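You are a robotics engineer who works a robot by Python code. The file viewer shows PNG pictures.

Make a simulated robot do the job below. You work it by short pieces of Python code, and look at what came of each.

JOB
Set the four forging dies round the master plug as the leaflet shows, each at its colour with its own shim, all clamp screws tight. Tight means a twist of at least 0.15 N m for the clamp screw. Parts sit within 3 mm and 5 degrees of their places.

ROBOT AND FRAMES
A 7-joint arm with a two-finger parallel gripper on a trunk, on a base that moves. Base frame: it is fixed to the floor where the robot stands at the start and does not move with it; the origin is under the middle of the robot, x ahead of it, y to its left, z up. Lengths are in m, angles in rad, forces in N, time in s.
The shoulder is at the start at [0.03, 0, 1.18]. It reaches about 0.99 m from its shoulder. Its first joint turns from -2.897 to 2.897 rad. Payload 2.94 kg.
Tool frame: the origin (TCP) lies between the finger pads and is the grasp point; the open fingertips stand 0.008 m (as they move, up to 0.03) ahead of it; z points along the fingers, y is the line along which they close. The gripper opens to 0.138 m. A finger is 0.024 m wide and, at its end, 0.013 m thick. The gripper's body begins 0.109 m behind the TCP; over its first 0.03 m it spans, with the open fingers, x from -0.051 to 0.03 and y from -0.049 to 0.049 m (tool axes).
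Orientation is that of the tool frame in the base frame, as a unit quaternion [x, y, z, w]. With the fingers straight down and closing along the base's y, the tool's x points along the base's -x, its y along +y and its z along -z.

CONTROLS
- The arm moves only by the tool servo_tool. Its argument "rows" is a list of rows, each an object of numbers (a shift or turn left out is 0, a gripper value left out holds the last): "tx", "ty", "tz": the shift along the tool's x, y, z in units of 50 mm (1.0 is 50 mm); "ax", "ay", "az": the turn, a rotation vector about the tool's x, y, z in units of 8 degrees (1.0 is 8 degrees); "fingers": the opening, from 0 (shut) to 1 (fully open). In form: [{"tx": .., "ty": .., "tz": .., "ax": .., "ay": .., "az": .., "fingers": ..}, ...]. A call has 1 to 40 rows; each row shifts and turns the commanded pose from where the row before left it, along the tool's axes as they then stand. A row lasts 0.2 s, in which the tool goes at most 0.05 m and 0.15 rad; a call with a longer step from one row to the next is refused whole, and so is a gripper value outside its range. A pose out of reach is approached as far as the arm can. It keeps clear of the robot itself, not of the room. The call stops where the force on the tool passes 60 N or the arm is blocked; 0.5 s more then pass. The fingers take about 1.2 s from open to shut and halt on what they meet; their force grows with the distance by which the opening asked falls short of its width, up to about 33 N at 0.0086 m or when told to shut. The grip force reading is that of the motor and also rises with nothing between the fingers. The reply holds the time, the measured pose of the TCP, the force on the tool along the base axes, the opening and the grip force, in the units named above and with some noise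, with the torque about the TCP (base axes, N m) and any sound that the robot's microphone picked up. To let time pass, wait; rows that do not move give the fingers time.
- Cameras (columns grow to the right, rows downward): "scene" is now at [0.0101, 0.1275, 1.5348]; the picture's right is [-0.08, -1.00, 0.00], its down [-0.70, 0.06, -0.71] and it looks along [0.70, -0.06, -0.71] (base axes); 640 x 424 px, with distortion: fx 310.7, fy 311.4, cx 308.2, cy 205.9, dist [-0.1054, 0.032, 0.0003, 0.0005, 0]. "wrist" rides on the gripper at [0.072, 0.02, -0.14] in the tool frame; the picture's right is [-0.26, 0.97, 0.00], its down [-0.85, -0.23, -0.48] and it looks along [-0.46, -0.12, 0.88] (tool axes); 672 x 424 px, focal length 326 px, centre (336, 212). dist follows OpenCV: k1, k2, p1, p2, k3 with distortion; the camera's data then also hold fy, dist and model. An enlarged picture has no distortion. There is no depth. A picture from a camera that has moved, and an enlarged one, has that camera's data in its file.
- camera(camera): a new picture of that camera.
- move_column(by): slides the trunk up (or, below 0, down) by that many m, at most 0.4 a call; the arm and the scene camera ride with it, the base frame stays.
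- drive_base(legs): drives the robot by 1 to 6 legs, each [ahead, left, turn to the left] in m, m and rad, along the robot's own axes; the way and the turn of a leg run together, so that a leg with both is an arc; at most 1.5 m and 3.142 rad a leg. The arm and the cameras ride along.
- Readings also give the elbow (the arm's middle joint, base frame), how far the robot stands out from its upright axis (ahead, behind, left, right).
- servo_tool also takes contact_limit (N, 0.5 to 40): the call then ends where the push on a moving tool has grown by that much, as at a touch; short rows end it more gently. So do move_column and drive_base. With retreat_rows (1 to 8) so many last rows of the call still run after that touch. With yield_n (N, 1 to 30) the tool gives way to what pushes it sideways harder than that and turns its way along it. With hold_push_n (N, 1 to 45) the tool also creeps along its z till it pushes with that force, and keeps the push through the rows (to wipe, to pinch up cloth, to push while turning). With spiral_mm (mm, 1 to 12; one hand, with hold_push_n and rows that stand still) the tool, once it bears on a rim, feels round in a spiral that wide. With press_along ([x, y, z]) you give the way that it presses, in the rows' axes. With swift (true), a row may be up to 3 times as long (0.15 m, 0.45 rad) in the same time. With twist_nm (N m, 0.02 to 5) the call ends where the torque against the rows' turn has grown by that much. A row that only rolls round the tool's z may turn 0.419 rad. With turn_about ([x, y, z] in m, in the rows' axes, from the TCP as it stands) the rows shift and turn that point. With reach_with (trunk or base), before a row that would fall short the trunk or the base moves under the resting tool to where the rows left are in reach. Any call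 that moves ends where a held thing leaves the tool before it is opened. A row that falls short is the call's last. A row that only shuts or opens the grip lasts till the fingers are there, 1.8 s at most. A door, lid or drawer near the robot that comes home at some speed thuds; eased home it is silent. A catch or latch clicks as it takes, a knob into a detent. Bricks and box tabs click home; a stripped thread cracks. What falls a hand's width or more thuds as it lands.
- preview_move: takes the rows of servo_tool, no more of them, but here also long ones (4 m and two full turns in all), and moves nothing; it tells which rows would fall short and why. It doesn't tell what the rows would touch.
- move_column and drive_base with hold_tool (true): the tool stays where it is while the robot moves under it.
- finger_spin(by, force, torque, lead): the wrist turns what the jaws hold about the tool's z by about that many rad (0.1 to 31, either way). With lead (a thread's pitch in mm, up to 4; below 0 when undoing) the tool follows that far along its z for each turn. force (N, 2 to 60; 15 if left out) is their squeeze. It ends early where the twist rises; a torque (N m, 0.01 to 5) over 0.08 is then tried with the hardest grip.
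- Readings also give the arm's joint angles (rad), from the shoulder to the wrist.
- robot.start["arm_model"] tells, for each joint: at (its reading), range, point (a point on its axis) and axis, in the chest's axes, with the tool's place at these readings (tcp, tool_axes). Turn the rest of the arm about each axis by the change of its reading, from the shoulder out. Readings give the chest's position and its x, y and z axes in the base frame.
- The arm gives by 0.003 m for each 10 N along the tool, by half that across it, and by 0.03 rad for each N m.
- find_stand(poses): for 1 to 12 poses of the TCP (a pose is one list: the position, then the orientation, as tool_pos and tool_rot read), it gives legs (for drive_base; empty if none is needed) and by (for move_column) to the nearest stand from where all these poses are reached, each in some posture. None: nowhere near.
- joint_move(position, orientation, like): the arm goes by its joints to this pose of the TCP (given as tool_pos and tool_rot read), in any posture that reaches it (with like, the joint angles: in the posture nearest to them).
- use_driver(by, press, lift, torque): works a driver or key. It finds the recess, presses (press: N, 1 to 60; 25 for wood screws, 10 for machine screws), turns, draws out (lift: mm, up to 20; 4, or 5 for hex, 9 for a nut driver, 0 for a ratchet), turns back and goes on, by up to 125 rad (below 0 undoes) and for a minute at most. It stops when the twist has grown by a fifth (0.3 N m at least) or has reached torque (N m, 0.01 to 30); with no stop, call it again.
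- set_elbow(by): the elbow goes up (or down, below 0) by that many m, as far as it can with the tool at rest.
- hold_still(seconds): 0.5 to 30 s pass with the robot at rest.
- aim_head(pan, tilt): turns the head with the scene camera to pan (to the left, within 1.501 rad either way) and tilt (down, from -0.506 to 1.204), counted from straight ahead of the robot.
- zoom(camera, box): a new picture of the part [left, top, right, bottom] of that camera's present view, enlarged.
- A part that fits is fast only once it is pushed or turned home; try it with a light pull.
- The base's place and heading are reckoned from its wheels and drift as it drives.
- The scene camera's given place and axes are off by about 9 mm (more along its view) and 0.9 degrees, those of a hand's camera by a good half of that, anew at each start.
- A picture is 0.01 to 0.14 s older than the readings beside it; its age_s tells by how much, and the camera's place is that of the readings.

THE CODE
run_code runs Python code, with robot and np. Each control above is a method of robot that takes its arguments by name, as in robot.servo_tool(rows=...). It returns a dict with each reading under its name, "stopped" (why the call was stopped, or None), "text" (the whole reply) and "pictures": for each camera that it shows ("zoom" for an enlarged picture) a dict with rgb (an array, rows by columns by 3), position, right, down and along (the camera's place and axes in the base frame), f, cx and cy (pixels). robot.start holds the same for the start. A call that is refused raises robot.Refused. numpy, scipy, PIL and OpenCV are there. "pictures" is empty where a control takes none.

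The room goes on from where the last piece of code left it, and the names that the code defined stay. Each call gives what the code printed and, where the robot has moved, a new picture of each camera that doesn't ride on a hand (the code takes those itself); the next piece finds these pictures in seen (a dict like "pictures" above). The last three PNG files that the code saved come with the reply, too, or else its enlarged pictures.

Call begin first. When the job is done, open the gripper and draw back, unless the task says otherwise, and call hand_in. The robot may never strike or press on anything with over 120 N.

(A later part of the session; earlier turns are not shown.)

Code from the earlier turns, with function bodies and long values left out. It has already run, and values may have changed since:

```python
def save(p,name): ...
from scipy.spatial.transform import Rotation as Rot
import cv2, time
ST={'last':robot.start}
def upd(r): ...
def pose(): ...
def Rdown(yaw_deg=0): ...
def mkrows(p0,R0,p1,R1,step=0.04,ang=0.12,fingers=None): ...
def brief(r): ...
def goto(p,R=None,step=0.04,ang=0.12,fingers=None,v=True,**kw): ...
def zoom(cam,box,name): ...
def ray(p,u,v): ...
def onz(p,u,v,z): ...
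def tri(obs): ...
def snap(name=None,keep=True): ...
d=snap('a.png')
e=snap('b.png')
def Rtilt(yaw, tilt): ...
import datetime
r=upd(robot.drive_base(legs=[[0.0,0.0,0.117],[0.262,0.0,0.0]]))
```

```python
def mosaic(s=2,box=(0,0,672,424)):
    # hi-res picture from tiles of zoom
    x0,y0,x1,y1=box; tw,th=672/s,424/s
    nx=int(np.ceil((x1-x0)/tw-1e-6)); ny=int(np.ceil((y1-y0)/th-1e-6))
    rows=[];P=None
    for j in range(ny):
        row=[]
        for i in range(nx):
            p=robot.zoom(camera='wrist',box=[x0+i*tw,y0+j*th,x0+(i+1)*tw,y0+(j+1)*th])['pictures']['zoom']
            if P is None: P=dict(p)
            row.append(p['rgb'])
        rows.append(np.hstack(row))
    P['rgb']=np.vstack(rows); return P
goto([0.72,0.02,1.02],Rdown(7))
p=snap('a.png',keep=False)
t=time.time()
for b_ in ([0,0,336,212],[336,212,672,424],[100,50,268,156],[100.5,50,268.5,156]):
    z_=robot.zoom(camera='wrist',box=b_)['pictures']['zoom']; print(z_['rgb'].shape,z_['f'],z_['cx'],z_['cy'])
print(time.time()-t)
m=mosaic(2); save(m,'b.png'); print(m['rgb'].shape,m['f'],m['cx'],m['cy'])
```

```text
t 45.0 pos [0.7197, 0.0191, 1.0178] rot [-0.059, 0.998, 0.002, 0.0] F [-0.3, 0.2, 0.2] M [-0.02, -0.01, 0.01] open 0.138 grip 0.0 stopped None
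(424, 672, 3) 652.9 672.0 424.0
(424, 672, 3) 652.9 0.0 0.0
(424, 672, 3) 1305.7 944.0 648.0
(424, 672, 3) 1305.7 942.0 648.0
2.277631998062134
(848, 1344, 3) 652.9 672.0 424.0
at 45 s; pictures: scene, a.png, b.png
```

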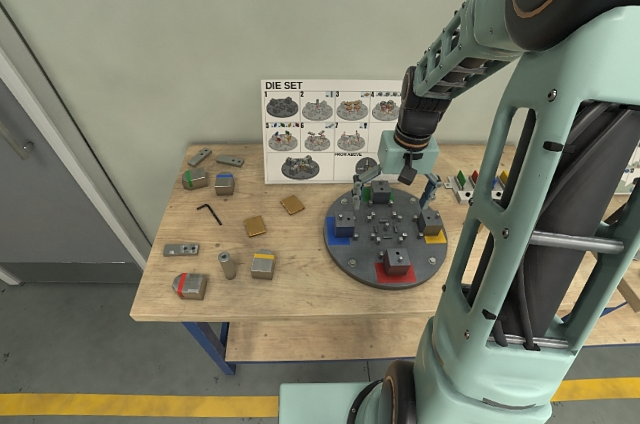

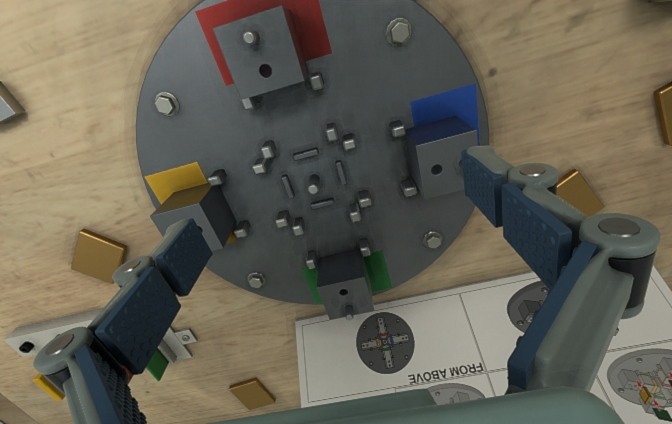

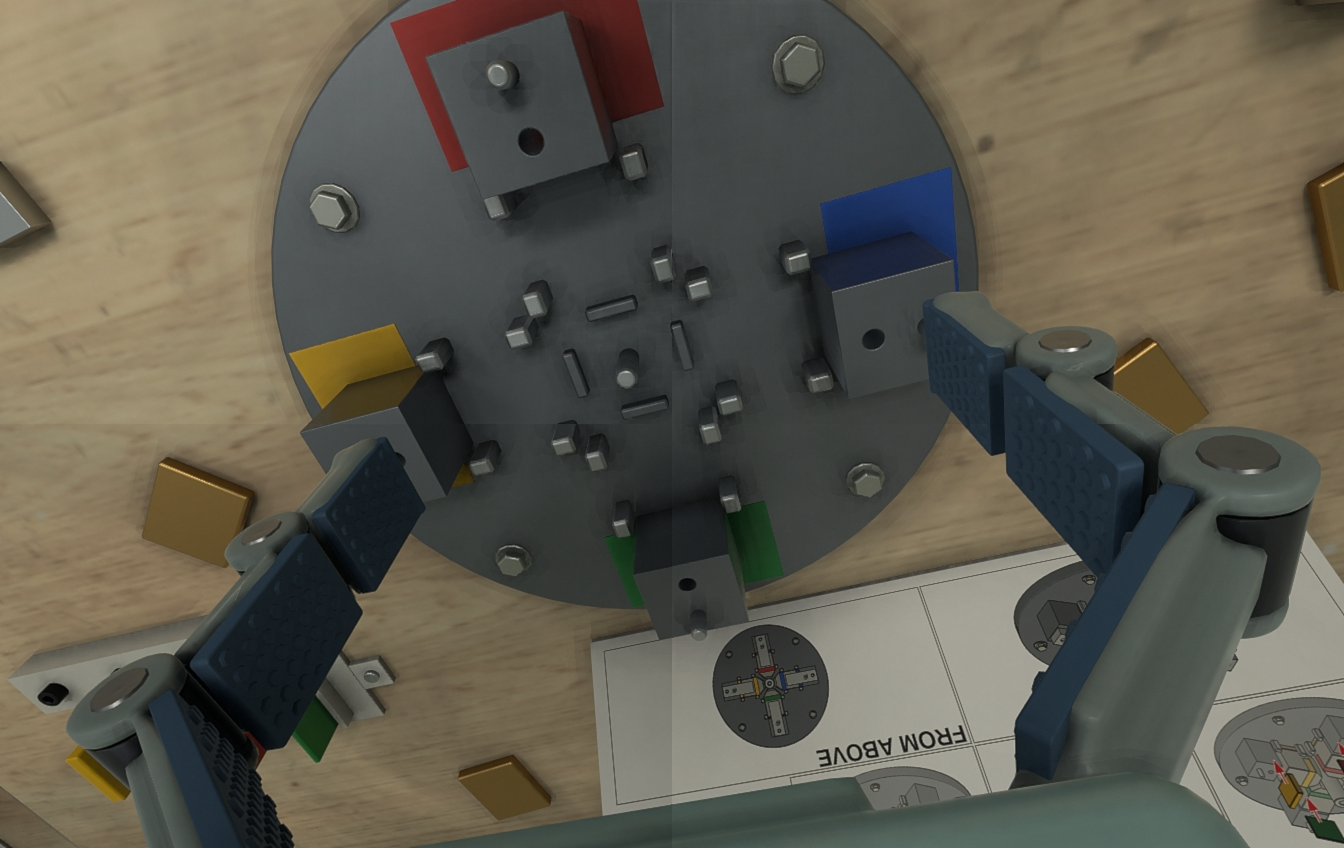

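```python
def hsnap(name=None,s=2,box=(0,0,672,424),hold=True):
    r0=upd(robot.hold_still(seconds=0.5)) if hold else ST['last']
    p=mosaic(s,box)
    p['tp']=np.array(r0['tool_pos']); p['tq']=np.array(r0['tool_rot']); p['base']=r0['robot x, y, heading']; p['joints']=r0['joint angles']; p['chest']=r0['chest position']; p['chest_axes']=r0['chest axes']; p['opening']=r0['opening']
    p['s']=s; p['box']=box
    if name: save(p,name)
    return p
CAL=[]
AX=np.array([-0.46,-0.125,0.879])
C0=np.array([0.775,0.02,0.865])
def lookpose(target,R,d):
    a=R.apply(AX); return np.array(target)-a*d
for yaw,tilt,d in [(7,0,0.18),(50,0,0.17),(95,0,0.18),(140,0,0.2),(95,-20,0.2),(7,-25,0.16),(7,12,0.24),(-40,0,0.17),(-85,0,0.18),(-130,0,0.2),(-85,-20,0.22),(-20,-15,0.28)]:
    R=Rtilt(yaw,tilt); P=lookpose(C0,R,d)
    r=goto(P,R,v=False)
    p=hsnap(); CAL.append(p); print(yaw,tilt,P.round(3),p['tp'],p['joints'],r['stopped'],r['text'].split('\n')[-1][:80])
import pickle; pickle.dump(CAL,open('cal.pkl','wb'))
save(np.vstack([np.hstack([cv2.resize(CAL[j*3+i]['rgb'],(448,283)) for i in range(3)]) for j in range(4)]),'a.png')
```

```text
7 0 [0.69  0.032 1.023] [0.6891 0.0313 1.0228] [0.187, 0.269, 0.084, 2.087, -0.038, 0.784, -0.096] None head pan, tilt: [0.0, 0.85]
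50 0 [ 0.708 -0.026  1.014] [ 0.709  -0.025   1.0164] [0.405, 0.339, 0.178, 2.009, -0.08, 0.803, -0.942] None head pan, tilt: [0.0, 0.85]
95 0 [ 0.76  -0.064  1.023] [ 0.7592 -0.0665  1.0242] [0.567, 0.468, 0.316, 1.796, -0.18, 0.908, -1.717] None head pan, tilt: [0.0, 0.85]
140 0 [ 0.829 -0.058  1.041] [ 0.8301 -0.0562  1.0392] [0.602, 0.641, 0.48, 1.504, -0.319, 1.075, -2.386] None head pan, tilt: [0.0, 0.85]
95 -20 [ 0.752 -0.008  1.062] [ 0.752  -0.0091  1.0627] [0.197, 0.368, 0.237, 1.868, -0.525, 0.995, -1.218] None head pan, tilt: [0.0, 0.85]
7 -25 [0.765 0.039 1.024] [0.7659 0.0389 1.0217] [0.087, 0.768, 0.017, 1.333, -0.051, 1.485, -0.068] None head pan, tilt: [0.0, 0.85]
7 12 [0.621 0.031 1.048] [0.6202 0.0326 1.0492] [-0.281, -0.089, -0.396, 2.447, -0.024, 0.564, -0.108] None head pan, tilt: [0.0, 0.85]
-40 0 [0.729 0.087 1.014] [0.7281 0.0854 1.0144] [-0.323, 0.398, -0.382, 1.95, 0.206, 0.829, 0.63] None head pan, tilt: [0.0, 0.85]
-85 0 [0.79  0.104 1.023] [0.7914 0.1043 1.024 ] [-0.445, 0.572, -0.557, 1.696, 0.351, 0.974, 1.356] None head pan, tilt: [0.0, 0.85]
-130 0 [0.853 0.074 1.041] [0.8516 0.0755 1.0395] [-0.405, 0.744, -0.703, 1.426, 0.501, 1.157, 2.007] None head pan, tilt: [0.0, 0.85]
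-85 -20 [0.8   0.051 1.081] [0.801  0.0501 1.0829] [-0.068, 0.543, -0.452, 1.571, 0.59, 1.255, 1.018] None head pan, tilt: [0.0, 0.85]
-20 -15 [0.73  0.074 1.136] [0.7304 0.0731 1.1347] [-0.134, 0.408, -0.281, 1.56, 0.194, 1.44, 0.269] None head pan, tilt: [0.0, 0.85]
at 75 s; pictures: scene, a.png
```

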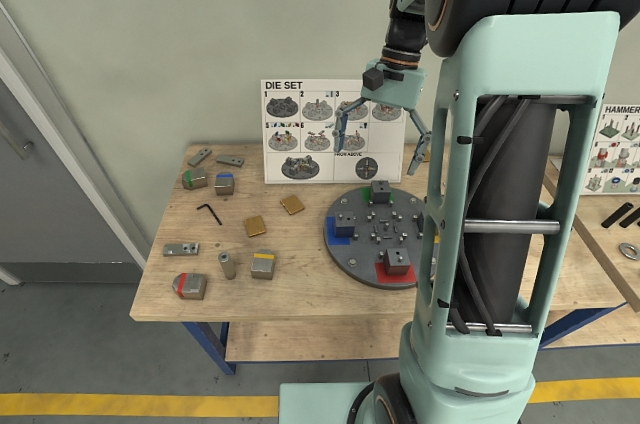

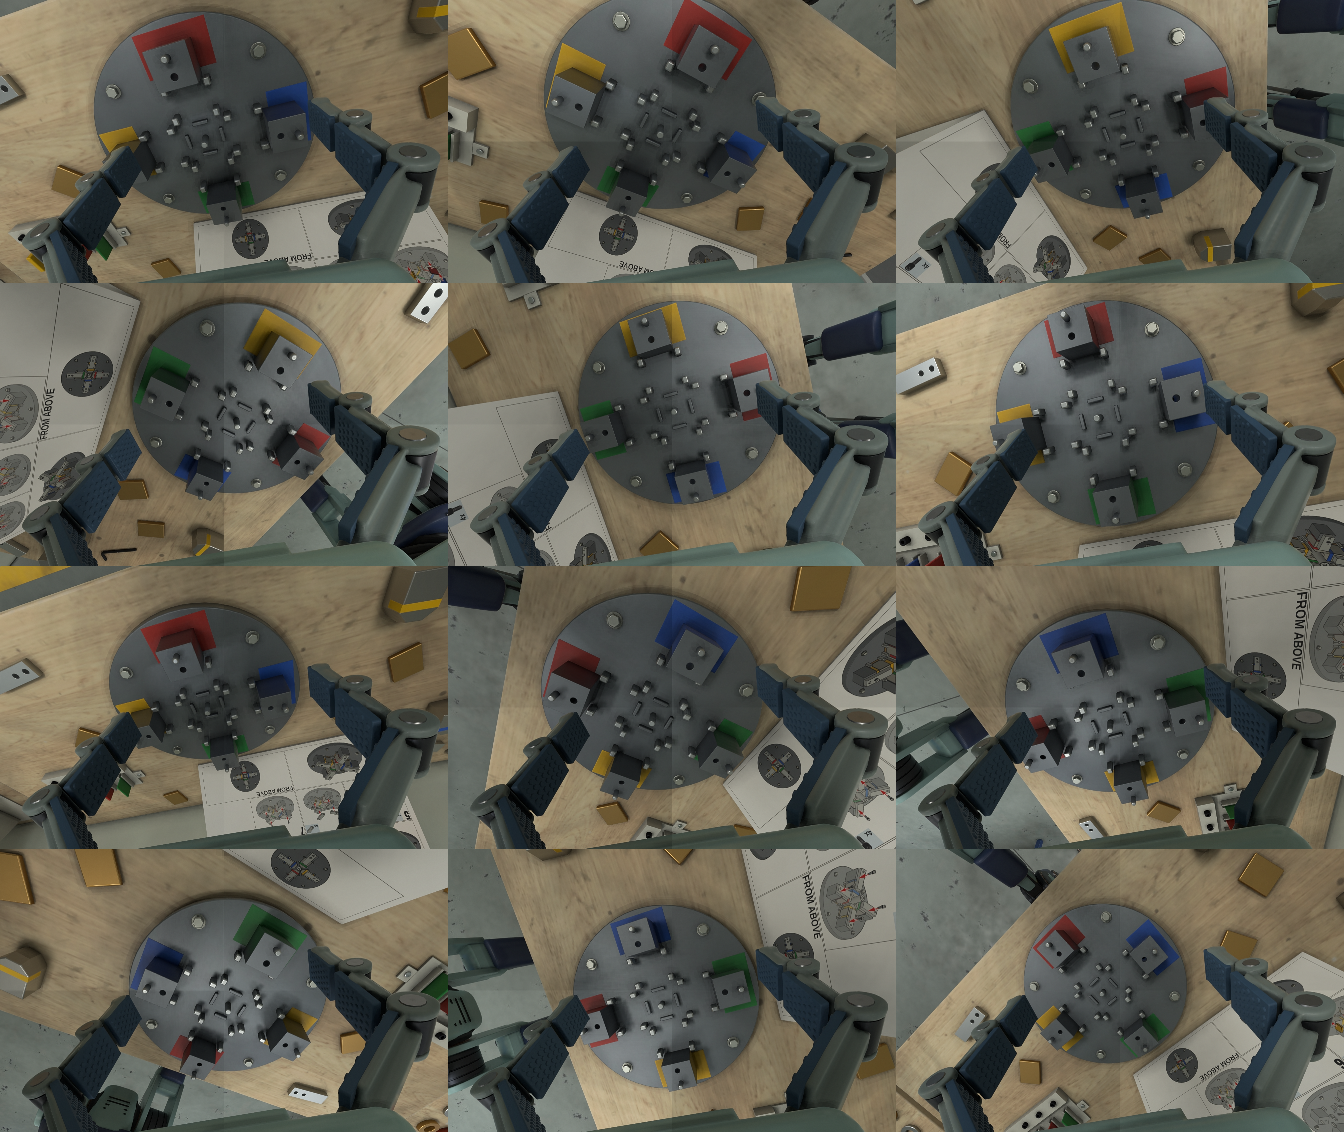

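```python
from scipy.optimize import least_squares
def camR(p): 
    M=np.array([p['right'],p['down'],p['along']]).T
    return Rot.from_matrix(M)
def proj(Rc,tc,p,X):
    Y=Rc.inv().apply(np.atleast_2d(X)-tc); return np.c_[p['f']*Y[:,0]/Y[:,2]+p['cx']-0.5,p['f']*Y[:,1]/Y[:,2]+p['cy']-0.5]
# mask of open gripper in 2x picture
GM=np.full((848,1344),255,np.uint8)
cv2.fillPoly(GM,[np.array([(915,285),(990,280),(1040,315),(1125,325),(1130,385),(1190,420),(1325,430),(1330,520),(1290,640),(1245,650),(1200,780),(1270,848),(1000,848),(1005,710),(1080,570),(995,480),(915,400)]),
  np.array([(395,425),(435,510),(370,610),(290,750),(310,848),(120,848),(55,720),(90,660),(170,640),(215,545),(260,505),(300,500),(330,445)]),
  np.array([(400,848),(860,765),(900,795),(1200,770),(1270,848)])],0)
def ortho(p,Rc,tc,z,c,half,res,ang=0.0):
    n=int(2*half/res); g=(np.arange(n)+0.5)*res-half
    U,V=np.meshgrid(g,g)  # picture up = +x(ang), picture left = +y
    a=-V;b=-U
    X=np.stack([c[0]+a*np.cos(ang)-b*np.sin(ang),c[1]+a*np.sin(ang)+b*np.cos(ang),np.full_like(a,z)],-1).reshape(-1,3)
    uv=proj(Rc,tc,p,X).astype(np.float32).reshape(n,n,2)
    return cv2.remap(p['rgb'],uv[...,0],uv[...,1],cv2.INTER_CUBIC),uv,X.reshape(n,n,3)
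sift=cv2.SIFT_create(nfeatures=6000,contrastThreshold=0.004)
FE=[]
for p in CAL:
    im,uv,X=ortho(p,camR(p),p['position'],0.845,(0.80,0.03),0.36,0.0005)
    m=cv2.remap(GM,uv[...,0],uv[...,1],cv2.INTER_NEAREST)
    m=cv2.erode(m,np.ones((15,15),np.uint8))
    g=cv2.GaussianBlur(cv2.cvtColor(im,cv2.COLOR_RGB2GRAY),(0,0),0.8)
    k,dsc=sift.detectAndCompute(g,m)
    pts=np.array([q.pt for q in k],np.float32)
    puv=np.stack([cv2.remap(uv[...,i],pts[:,0:1],pts[:,1:2],cv2.INTER_LINEAR)[:,0] for i in (0,1)],1)
    FE.append((pts,puv,dsc))
bf=cv2.BFMatcher(); PAIRS=[]
for i in range(len(CAL)):
    for j in range(i+1,len(CAL)):
        ms=bf.knnMatch(FE[i][2],FE[j][2],k=2)
        good=[(m.queryIdx,m.trainIdx) for m,n in ms if m.distance<0.75*n.distance and np.linalg.norm(FE[i][0][m.queryIdx]-FE[j][0][m.trainIdx])<50]
        PAIRS.append((i,j,np.array(good)))
print([len(x[2]) for x in PAIRS])
save(np.hstack([ortho(CAL[i],camR(CAL[i]),CAL[i]['position'],0.865,C0,0.16,0.0005)[0] for i in (0,9)]),'a.png')
```

```text
[327, 230, 171, 382, 411, 789, 367, 293, 313, 305, 317, 296, 208, 300, 123, 200, 129, 175, 141, 218, 223, 272, 339, 232, 191, 133, 132, 164, 213, 228, 122, 196, 171, 43, 191, 217, 255, 180, 314, 306, 230, 197, 193, 363, 280, 323, 257, 375, 370, 482, 386, 220, 255, 258, 257, 292, 325, 213, 179, 294, 391, 436, 378, 373, 246, 322]
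at 75 s; pictures: a.png
```

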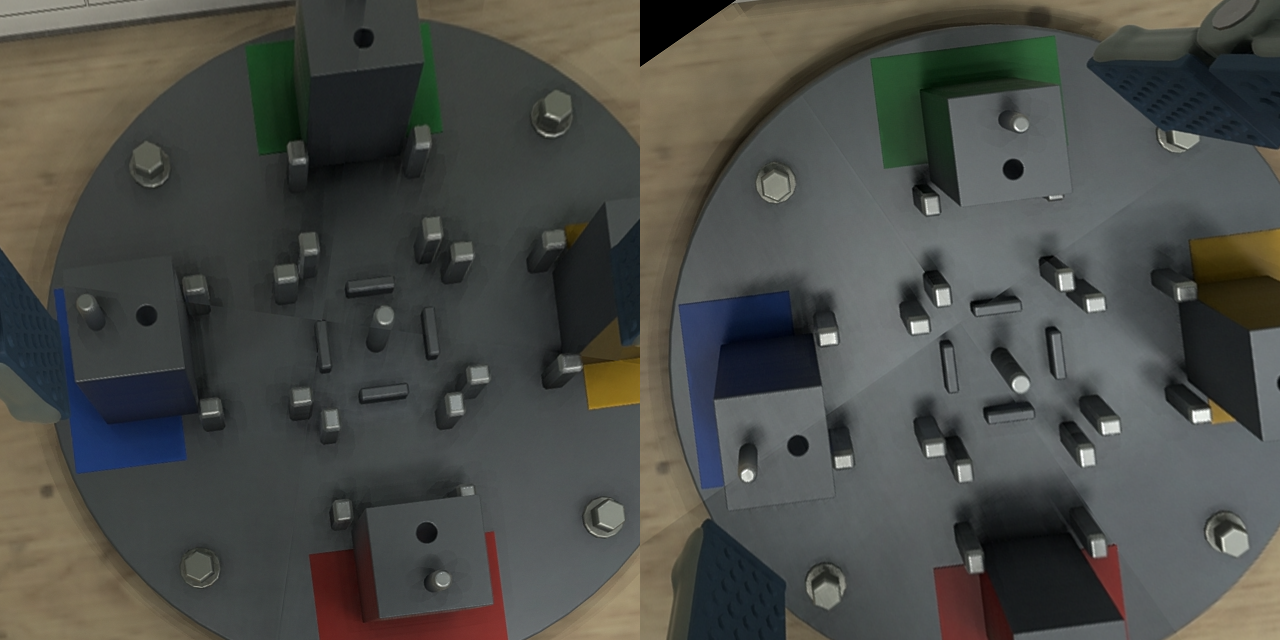

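```python
def nrm(p,uv): 
    d=np.c_[(uv[:,0]+0.5-p['cx'])/p['f'],(uv[:,1]+0.5-p['cy'])/p['f'],np.ones(len(uv))]; return d/np.linalg.norm(d,axis=1,keepdims=True)
I=[];J=[];DI=[];DJ=[]
for i,j,g in PAIRS:
    I+= [i]*len(g); J+=[j]*len(g); DI.append(nrm(CAL[i],FE[i][1][g[:,0]])); DJ.append(nrm(CAL[j],FE[j][1][g[:,1]]))
I=np.array(I);J=np.array(J);DI=np.vstack(DI);DJ=np.vstack(DJ)
def raysolve(Ms,ts,sel=slice(None)):
    a=np.einsum('nij,nj->ni',Ms[I[sel]],DI[sel]); b=np.einsum('nij,nj->ni',Ms[J[sel]],DJ[sel]); w=ts[J[sel]]-ts[I[sel]]
    n=np.cross(a,b); nn=np.linalg.norm(n,axis=1); dist=(w*n).sum(1)/nn
    s=(np.cross(w,b)*n).sum(1)/nn**2
    return dist,ts[I[sel]]+a*s[:,None],s
R0s=[camR(p) for p in CAL]; T0s=np.array([p['position'] for p in CAL])
def poses_he(x,Rs=R0s,Ts=T0s):
    dR=Rot.from_rotvec(x[:3]); return np.array([(R*dR).as_matrix() for R in Rs]),np.array([t+R.apply(x[3:6]) for R,t in zip(Rs,Ts)])
s1=least_squares(lambda x:raysolve(*poses_he(x))[0]*1000,np.zeros(6),loss='cauchy',f_scale=0.5,x_scale=0.001)
d,X,s=raysolve(*poses_he(s1.x)); print('given cam',s1.x.round(5),np.median(abs(d))*1000)
HE0=Rot.from_matrix(np.array([[-0.262,0.965,0],[-0.848,-0.230,-0.477],[-0.46,-0.125,0.879]]).T); HT0=np.array([0.072,0.02,-0.14])
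Rt=[Rot.from_quat(p['tq'])*HE0 for p in CAL]; Tt=np.array([p['tp']+Rot.from_quat(p['tq']).apply(HT0) for p in CAL])
s2=least_squares(lambda x:raysolve(*poses_he(x,Rt,Tt))[0]*1000,np.zeros(6),loss='cauchy',f_scale=0.5,x_scale=0.001)
d2,X,s=raysolve(*poses_he(s2.x,Rt,Tt)); print('tool',s2.x.round(5),np.median(abs(d2))*1000)
for i,p in enumerate(CAL):
    print((Rt[i].inv()*R0s[i]).as_rotvec().round(4),((T0s[i]-Tt[i])*1000).round(2))
sel=abs(d)<0.0015
d,X,s=raysolve(*poses_he(s1.x)); print(np.histogram(X[sel,2],bins=np.arange(0.83,0.88,0.002)))
```

```text
given cam [-0.00686  0.00328  0.00239  0.00375 -0.00213 -0.00474] 0.5276170303146304
tool [-0.0062   0.0054  -0.00149  0.00288 -0.00321 -0.00453] 0.5888075753503206
[-0.0004  0.0005 -0.001 ] [-0.52 -0.25 -0.44]
[ 0.0006 -0.0005  0.    ] [ 0.56 -0.55  0.52]
[ 0.0022 -0.0017  0.0001] [0.63 0.6  0.15]
[ 0.0012 -0.0001 -0.0006] [ 1.47 -0.69  0.9 ]
[0.003  0.0003 0.0001] [ 0.85 -0.65 -0.11]
[ 0.0014 -0.0028 -0.0007] [0.43 0.73 1.07]
[-0.0013  0.0002  0.0011] [ 0.35  0.18 -0.15]
[ 0.003  -0.0002 -0.0024] [-0.97  0.86  1.14]
[ 0.0008  0.0012 -0.0006] [0.69 0.59 1.21]
[ 0.0002 -0.0007 -0.0003] [ 1.42 -0.5   0.98]
[ 0.0005 -0.0004  0.0015] [0.47 0.08 0.04]
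[-0.0022  0.0007  0.0011] [-0.55  1.34  0.49]
(array([   0,    0,    7,    5,    7,    8,   18,   95,  609, 3143, 6255,
       2610, 1330,  441,  119,   75,   70,   39,   27,   45,   62,   66,
         59,   67,   52]), array([0.83 , 0.832, 0.834, 0.836, 0.838, 0.84 , 0.842, 0.844, 0.846,
       0.848, 0.85 , 0.852, 0.854, 0.856, 0.858, 0.86 , 0.862, 0.864,
       0.866, 0.868, 0.87 , 0.872, 0.874, 0.876, 0.878, 0.88 ]))
at 75 s; pictures: none, as the robot has not moved
```

```python
N=len(CAL)
def poses_free(x):
    Ms,ts=poses_he(x[:6]); e=x[6:].reshape(N,6)
    return np.array([Rot.from_rotvec(e[i,:3]).as_matrix()@Ms[i] for i in range(N)]),ts+e[:,3:]
d,X,s=raysolve(*poses_he(s1.x)); sel=np.where((abs(d)<0.003)&(s>0.1)&(s<0.8))[0]
def fun(x):
    Ms,ts=poses_free(x); d,X,s=raysolve(Ms,ts,sel)
    r=d/s*653/0.7   # px
    r=np.sign(r)*np.sqrt(np.log1p(r*r))*0.5
    e=x[6:].reshape(N,6)
    return np.r_[r,(e[:,:3]/0.0015).ravel(),(e[:,3:]/0.0006).ravel()]
s3=least_squares(fun,np.r_[s1.x,np.zeros(6*N)],x_scale=0.001,max_nfev=40)
Ms,ts=poses_free(s3.x); d,X,s=raysolve(Ms,ts,sel); print(s3.x[:6].round(5),np.median(abs(d))*1000)
print((s3.x[6:].reshape(N,6)*1000).round(2))
tb=(abs(d)<0.0003)&(abs(X[:,2]-0.85)<0.004)
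A=np.c_[X[tb,0]-0.78,X[tb,1]-0.02,np.ones(tb.sum())]; co=np.linalg.lstsq(A,X[tb,2],rcond=None)[0]; print(co,np.std(A@co-X[tb,2]))
AM=robot.start['arm_model']
def fk(q):
    M=np.eye(3);t=np.zeros(3)
    for qi,q0,pt,ax in zip(q,AM['at'],AM['point'],AM['axis']):
        ax=np.array(ax)/np.linalg.norm(ax); Ri=Rot.from_rotvec(ax*(qi-q0)).as_matrix(); pt=np.array(pt)
        t=t+M@(pt-Ri@pt); M=M@Ri
    return M@np.array(AM['tcp'])+t, M@np.array(AM['tool_axes']).T
for i,p in enumerate(CAL):
    t,M=fk(p['joints']); CA=np.array(p['chest_axes']).T; t=CA@t+p['chest']; M=CA@M
    print(((t-p['tp'])*1000).round(1),(Rot.from_matrix(M)*Rot.from_quat(p['tq']).inv()).as_rotvec().round(4))
```

```text
[-0.00735  0.00339  0.00054  0.00379 -0.00256 -0.00216] 0.16761531073686275
[[-0.36 -1.05 -0.43  0.33  0.27  0.1 ]
 [-0.23  0.46  0.54 -0.39 -0.32  0.25]
 [ 1.01  0.04  0.7   0.19 -0.49  0.67]
 [-0.47  0.62 -0.05 -0.54  0.16 -0.04]
 [-0.39 -0.52 -0.2   0.13  0.42  0.36]
 [ 0.52 -0.28  0.34 -0.28 -0.47 -0.2 ]
 [ 0.74  0.41 -0.6  -0.33  0.19 -0.21]
 [-0.03 -0.64 -0.94  1.11 -0.8  -0.19]
 [ 1.84  0.1  -0.24 -0.72  0.24 -0.59]
 [ 0.53  0.49  0.41  0.33  0.34  0.24]
 [-0.5  -0.07  0.49  0.24  0.14 -0.09]
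 [-0.36  0.53  0.27 -0.06  0.35 -0.28]]
[5.24686932e-04 3.00218854e-04 8.50508321e-01] 0.0006516284593222658
[0.4 0.8 0.1] [-0.0005 -0.0027  0.001 ]
[-0.5 -2.  -0.5] [-0.0001  0.0017  0.0001]
[ 0.3 -0.2 -0.2] [-0.0004 -0.0004  0.0017]
[ 0.4 -1.7  0.1] [ 0.0003 -0.0001 -0.0002]
[ 0.1 -1.1 -1.1] [-0.0021  0.0026 -0.0001]
[-0.2 -1.3 -0.5] [-0.0017  0.001   0.0014]
[-0.1 -0.1 -0.7] [ 0.0015 -0.0014 -0.0006]
[-0.3 -0.6 -0. ] [0.0009 0.0012 0.0026]
[-0.2 -0.3 -0.2] [ 0.0012 -0.001   0.0016]
[ 1.  -1.3 -0.1] [0.0005 0.0019 0.0006]
[ 0.1 -1.6 -1.2] [-0.0016  0.0012 -0.0015]
[-0.2  0.5 -0. ] [-0.0002 -0.0029 -0.0007]
at 75 s; pictures: none, as the robot has not moved
```

```python
HEX=s3.x[:6].copy()
for i,p in enumerate(CAL): p['Rc']=Rot.from_matrix(Ms[i]); p['tc']=ts[i]
def stack(z,c,half,res,ang,views=CAL):
    out=[]
    for p in views:
        im,uv,X=ortho(p,p['Rc'],p['tc'],z,c,half,res,ang); im=im.astype(np.float32)
        if p['rgb'].shape[:2]==GM.shape:
            m=cv2.remap(GM,uv[...,0],uv[...,1],cv2.INTER_NEAREST); im[m==0]=np.nan
        out.append(im)
    return np.array(out)
def sharp(z,c,half,res=0.0004,ang=0.105):
    S=stack(z,c,half,res,ang); g=np.nanmean(S,-1); m=np.nanmean(g,0); m=np.nan_to_num(m)
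    return float(np.mean(cv2.Sobel(m,cv2.CV_32F,1,0)**2+cv2.Sobel(m,cv2.CV_32F,0,1)**2))
import warnings; warnings.filterwarnings('ignore')
c=np.array([0.765,-0.008]); ang=0.105; ex=np.array([np.cos(ang),np.sin(ang)]); ey=np.array([-ex[1],ex[0]])
for n,cc,h in [('patch',c-0.15*ex+0.04*ey,0.012),('block',c-0.11*ex,0.02),('post',c+0.036*ex+0.036*ey,0.015),('pin',c,0.008),('ridge',c+0.026*ex,0.008)]:
    zs=np.arange(0.86,0.94,0.002); v=[sharp(z,cc,h) for z in zs]; print(n,zs[np.argmax(v)].round(3),np.round(v).astype(int))
```

```text
patch 0.87 [ 78  89  99 111 165 258 167 117 106 101 109  92  91  90  91  91  90 106
 100  93 105 134 144 116 123 133 131 170 209 164 162 146 120 140 145 153
 132 190 135 118]
block 0.918 [ 134  135  141  140  136  144  142  148  162  184  187  202  199  195
  189  192  212  226  226  213  211  227  233  228  251  295  359  477
  834 1703  735  432  326  292  329  480  594  336  288  253]
post 0.888 [ 217  241  248  240  244  284  291  255  269  291  358  513  639  986
 1887  956  428  371  312  273  236  235  223  220  209  216  198  209
  192  202  170  164  158  142  159  145  139  150  142  129]
pin 0.894 [ 243  281  308  330  354  395  378  327  289  286  322  345  321  386
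  482  783 1147 2673 1787  657  466  356  302  306  253  217  224  192
  154  154  143  159  168  177  176  209  179  169  214  199]
ridge 0.874 [ 185  163  201  259  350  358  714 1441 1372  476  299  246  184  113
  109  126  133   96   93   89   88   89   89   83   97  108  125  128
  135  148  181  178  197  194  181  232  223  246  240  229]
at 75 s; pictures: none, as the robot has not moved
```

```python
def comp(z,c,half,res,ang,views=CAL):
    return np.nan_to_num(np.nanmedian(stack(z,c,half,res,ang,views),0)).clip(0,255).astype(np.uint8)
def bright(im,g=1.6): return (im.astype(float)*g).clip(0,255).astype(np.uint8)
save(bright(comp(0.870,c,0.175,0.00035,ang)),'a.png')
save(bright(comp(0.888,c,0.1,0.0002,ang),1.4),'b.png')
save(bright(comp(0.918,c,0.15,0.0003,ang)),'c.png')
```

```text
at 75 s; pictures: a.png, b.png, c.png
```

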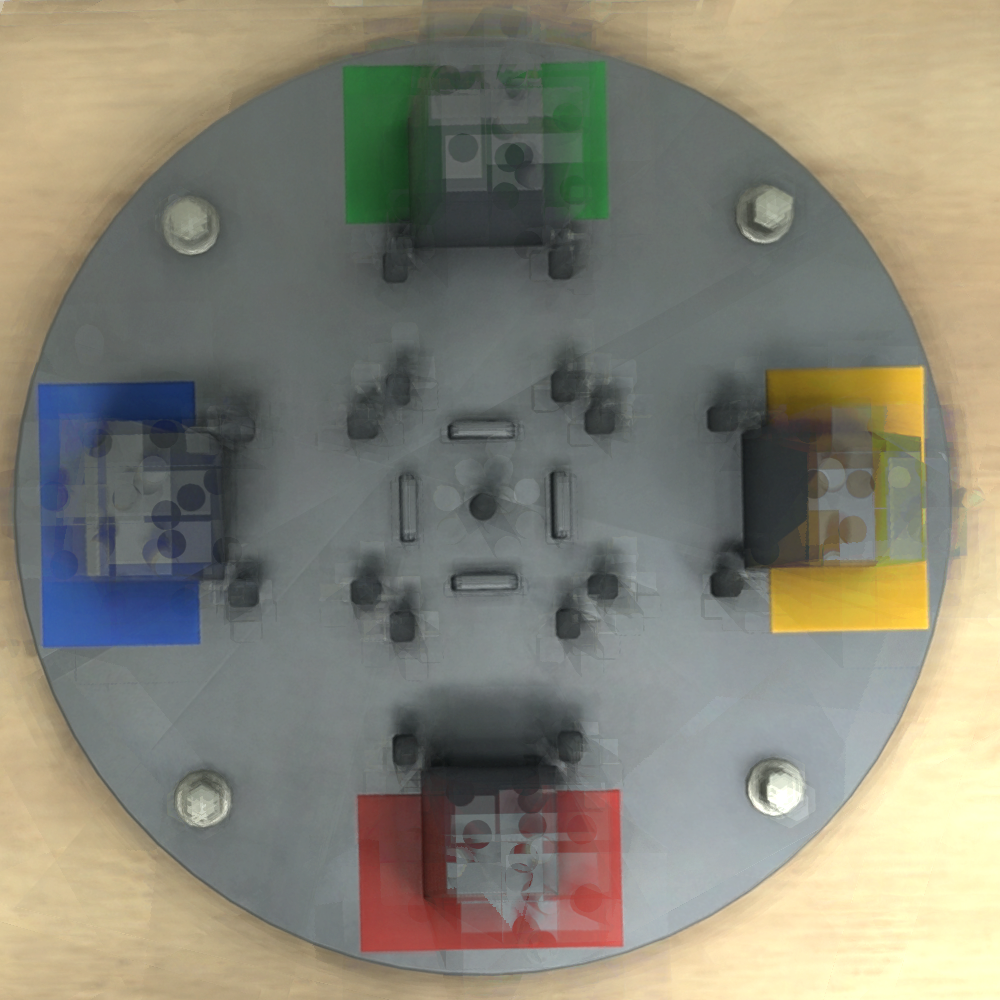

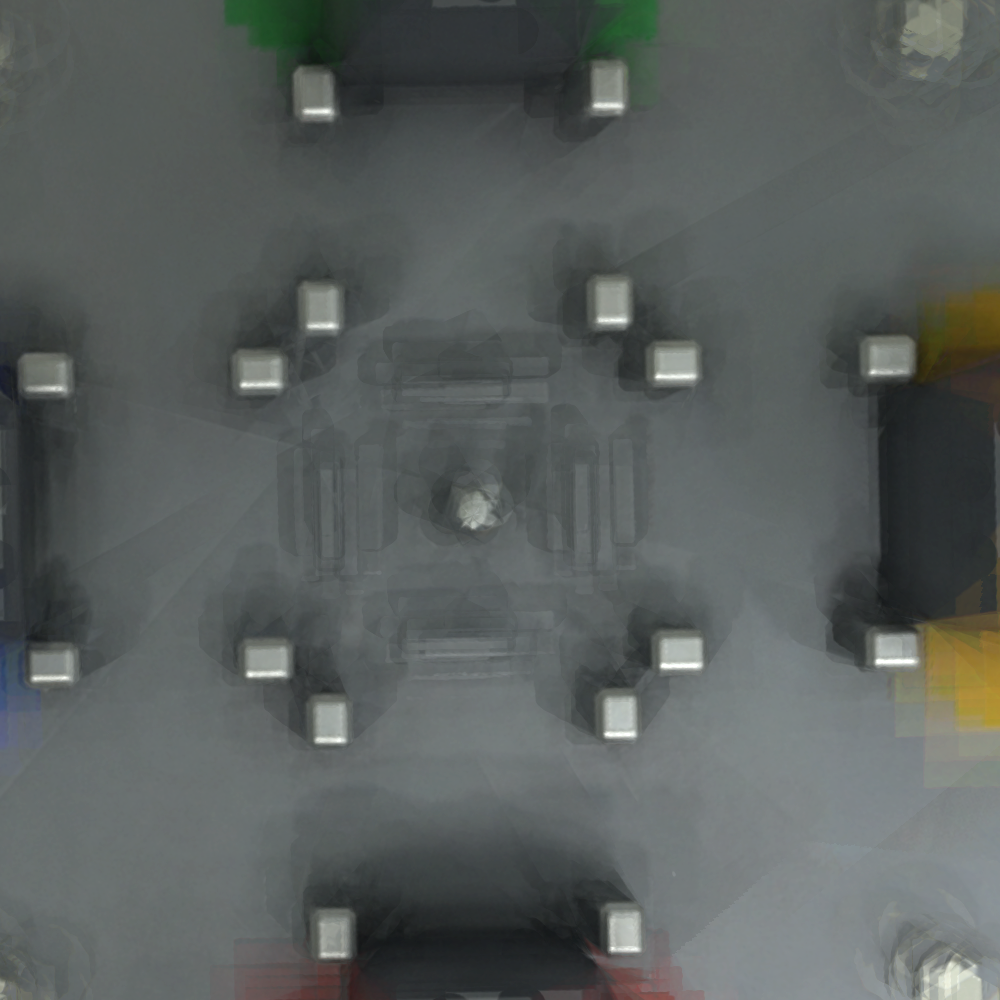

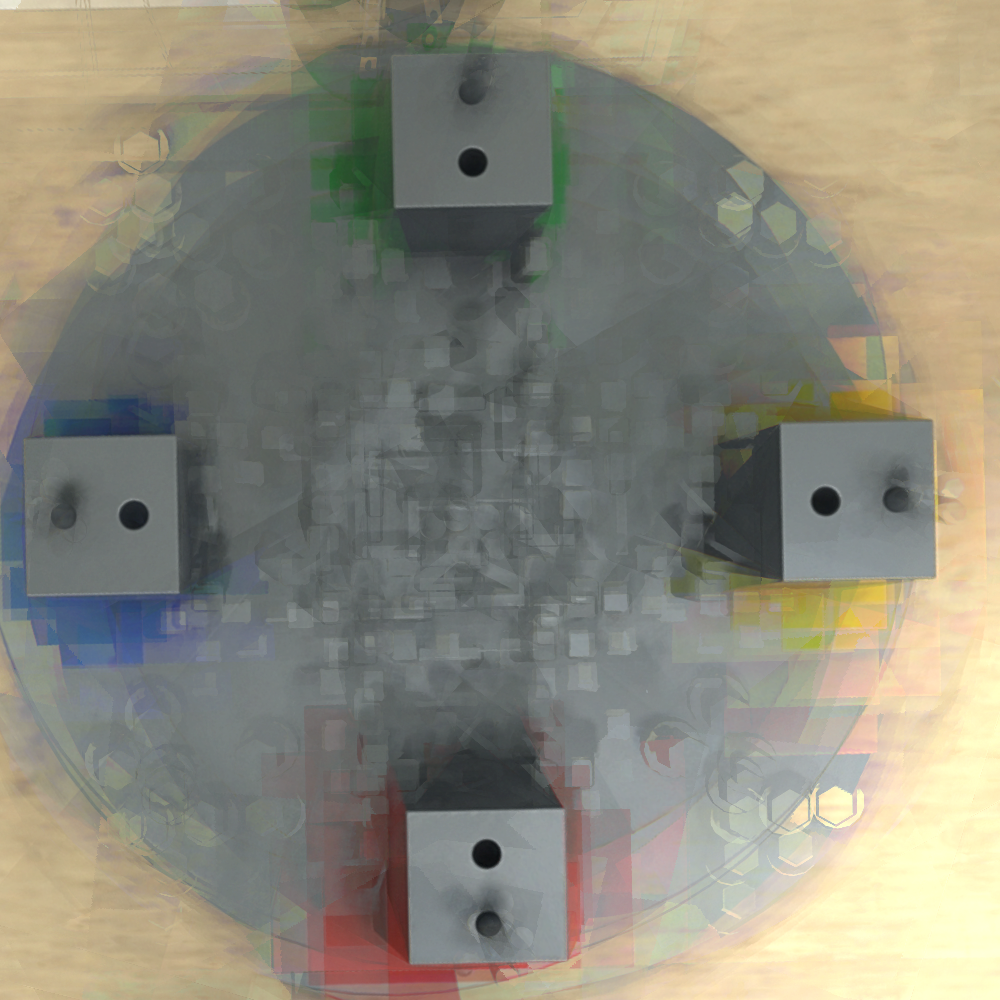

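```python
def fixcam(p):
    R=camR(p); p['Rc']=R*Rot.from_rotvec(HEX[:3]); p['tc']=np.array(p['position'])+R.apply(HEX[3:6]); return p
# nominal mount from the readings
HEn=Rot.from_quat([ (Rot.from_quat(p['tq']).inv()*camR(p)).as_quat()*np.sign((Rot.from_quat(p['tq']).inv()*camR(p)).as_quat()[3]) for p in CAL]).mean()
HTn=np.mean([Rot.from_quat(p['tq']).inv().apply(p['position']-p['tp']) for p in CAL],0)
print(HEn.as_matrix().round(4),HTn.round(5))
_h=hsnap
def look(name=None,s=2,box=(0,0,672,424),hold=True):
    return fixcam(_h(name,s,box,hold))
LV=[]
T=np.array([0.67,0.39,0.86])
for yaw,tilt,d in [(45,0,0.2),(95,0,0.2),(0,0,0.2),(-50,0,0.2),(45,-22,0.2)]:
    R=Rtilt(yaw,tilt); P=lookpose(T,R,d)
    r=goto(P,R,v=False)
    p=look(); LV.append(p); print(yaw,tilt,P.round(3),p['tp'],p['joints'],r['stopped'])
save(LV[0],'a.png'); save(LV[4],'b.png')
```

```text
[[-2.620e-01 -8.486e-01 -4.595e-01]
 [ 9.651e-01 -2.301e-01 -1.251e-01]
 [ 4.000e-04 -4.763e-01  8.793e-01]] [ 0.07245  0.02014 -0.14044]
45 0 [0.587 0.343 1.036] [0.5889 0.3442 1.0361] [-0.641, 0.319, 0.063, 1.963, -0.028, 0.864, 0.044] None
95 0 [0.653 0.296 1.036] [0.6518 0.2951 1.0352] [-0.356, 0.356, 0.19, 1.915, -0.086, 0.874, -0.96] None
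0 0 [0.578 0.415 1.036] [0.5792 0.4165 1.0347] [-0.862, 0.433, -0.063, 1.789, 0.028, 0.927, 0.895] None
-50 0 [0.63  0.477 1.036] [0.6278 0.4749 1.0359] [-0.986, 0.637, -0.272, 1.468, 0.183, 1.065, 1.662] None
45 -22 [0.639 0.394 1.057] [0.6409 0.396  1.0568] [-0.632, 0.756, 0.096, 1.229, -0.052, 1.541, 0.052] None
at 91 s; pictures: scene, a.png, b.png
```

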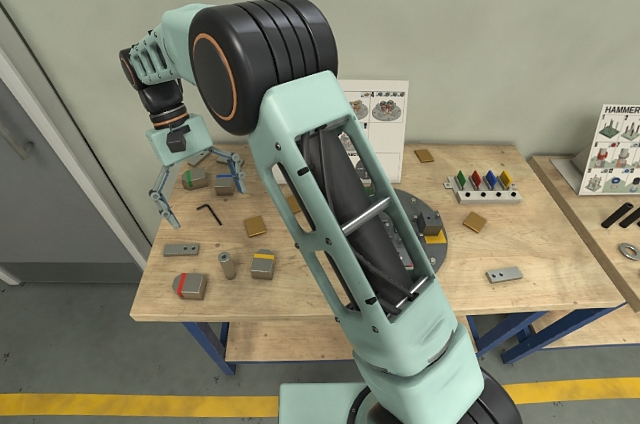

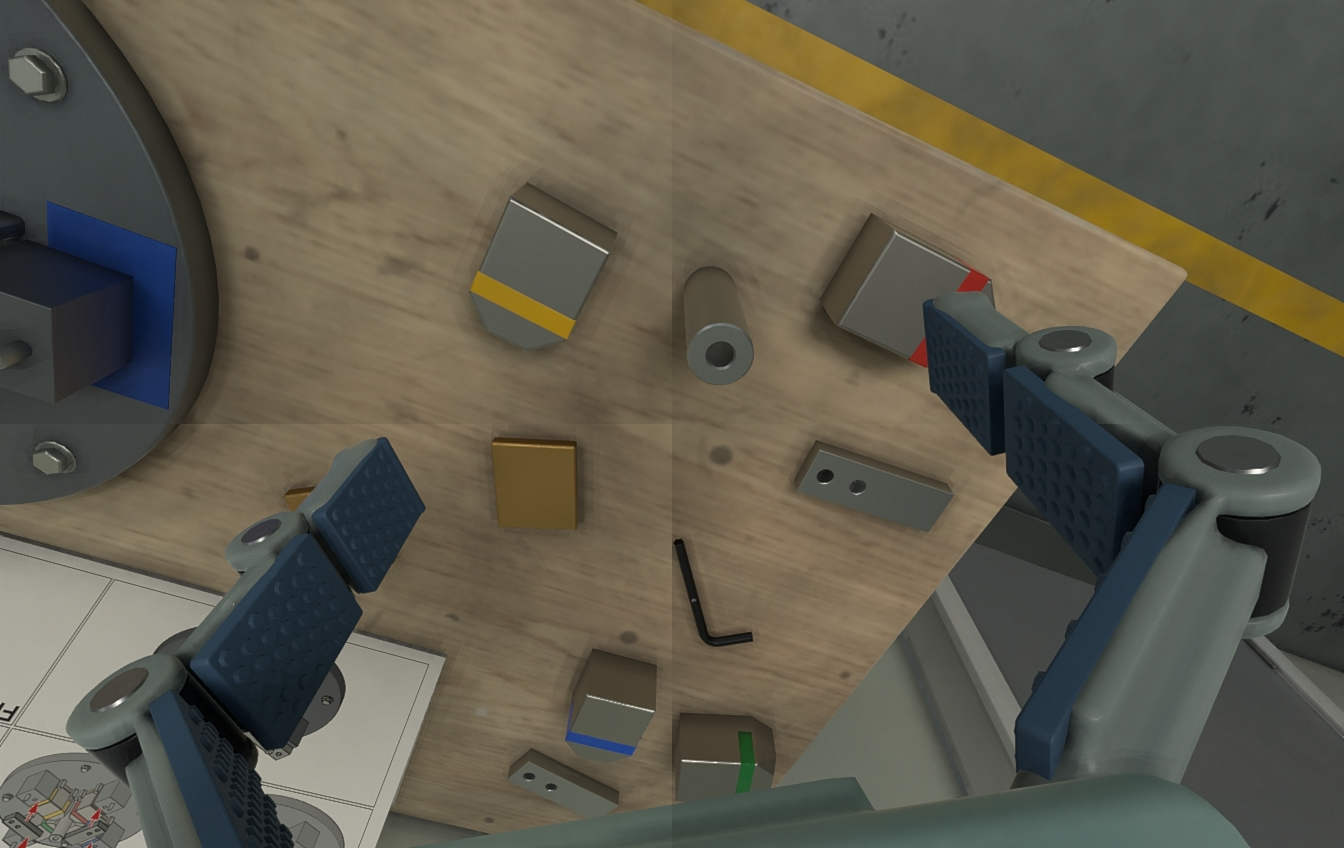

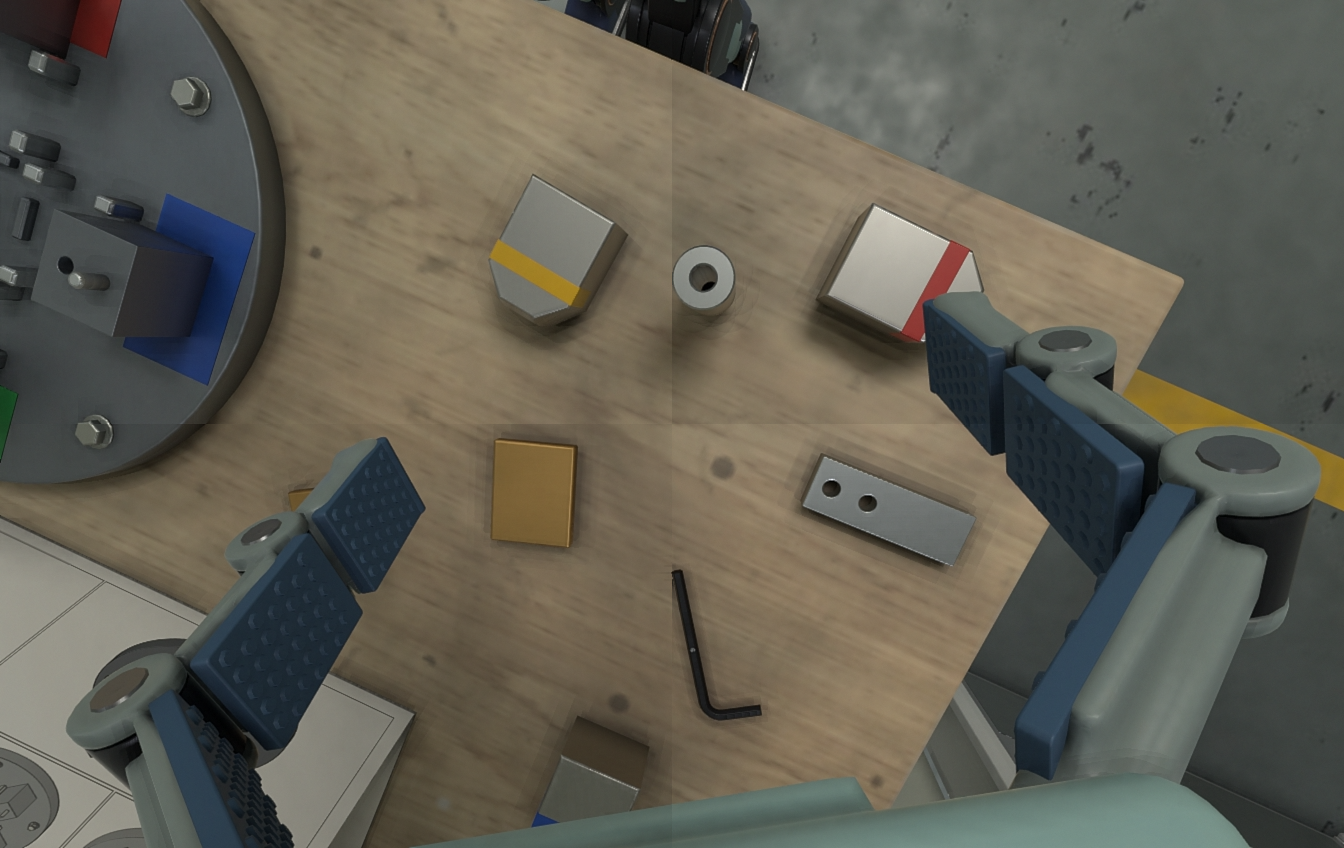

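```python
def onzc(p,u,v,z):
    d=p['Rc'].apply([(u+0.5-p['cx'])/p['f'],(v+0.5-p['cy'])/p['f'],1]); return p['tc']+d*(z-p['tc'][2])/d[2]
def sharpv(z,c,half,views,res=0.0004):
    S=stack(z,c,half,res,0,views); g=np.nanmean(S,-1); m=np.nanmean(g,0); m=np.nan_to_num(m,nan=np.nanmean(m))
    return float(np.mean(cv2.Sobel(m,cv2.CV_32F,1,0)**2+cv2.Sobel(m,cv2.CV_32F,0,1)**2))
p=LV[4]; tiles=[]; PARTS={}
for n,(u,v),z0,h in [('yel',(550,250),0.892,0.045),('red',(900,275),0.892,0.045),('plug',(703,277),0.92,0.02),('br1',(535,492),0.856,0.04),('bar1',(885,510),0.86,0.055)]:
    cc=onzc(p,u,v,z0); zs=np.arange(z0-0.016,z0+0.03,0.001); vv=[sharpv(z,cc,h,LV) for z in zs]; zb=zs[np.argmax(vv)]; cc=onzc(p,u,v,zb); print(n,cc.round(4),np.round(vv).astype(int)); PARTS[n]=cc
    tiles.append(comp(zb,cc,0.05,0.0002,0,LV))
tiles.append(comp(0.856,onzc(p,710,650,0.856),0.05,0.0002,0,LV))
save(np.vstack([np.hstack(tiles[:3]),np.hstack(tiles[3:])]),'a.png')
```

```text
yel [0.6216 0.301  0.893 ] [261 255 250 250 250 253 251 245 246 272 320 372 374 307 266 379 528 531
 359 210 205 271 311 306 277 249 234 230 232 235 235 232 228 229 230 231
 230 227 228 227 222 220 218 218 215 209 203]
red [0.5478 0.4521 0.897 ] [580 575 589 614 642 663 666 651 642 690 756 813 783 676 588 703 805 756
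 684 709 799 837 786 707 663 668 677 673 679 651 651 658 644 637 632 618
 597 626 625 620 615 603 600 611 614 604 584]
plug [0.5969 0.3766 0.936 ] [546 536 533 534 530 544 548 541 535 533 530 526 507 521 543 557 566 594
 620 587 560 540 559 648 676 727 768 803 881 887 957 974 999 980 881 768
 745 729 680 678 665 669 619 538 539 615 588]
br1 [0.7451 0.3492 0.859 ] [238 245 248 246 244 240 231 213 198 198 216 247 281 307 317 328 347 374
 400 412 386 305 229 185 163 154 149 142 141 150 156 163 172 178 180 179
 178 174 170 166 161 157 154 153 152 150 146]
bar1 [0.6492 0.5192 0.863 ] [237 245 250 251 253 261 276 295 310 321 328 331 338 340 341 353 379 415
 441 447 414 350 316 320 330 333 327 327 330 336 339 331 321 319 321 327
 332 337 340 340 340 341 342 343 335 325 324]
at 91 s; pictures: a.png
```

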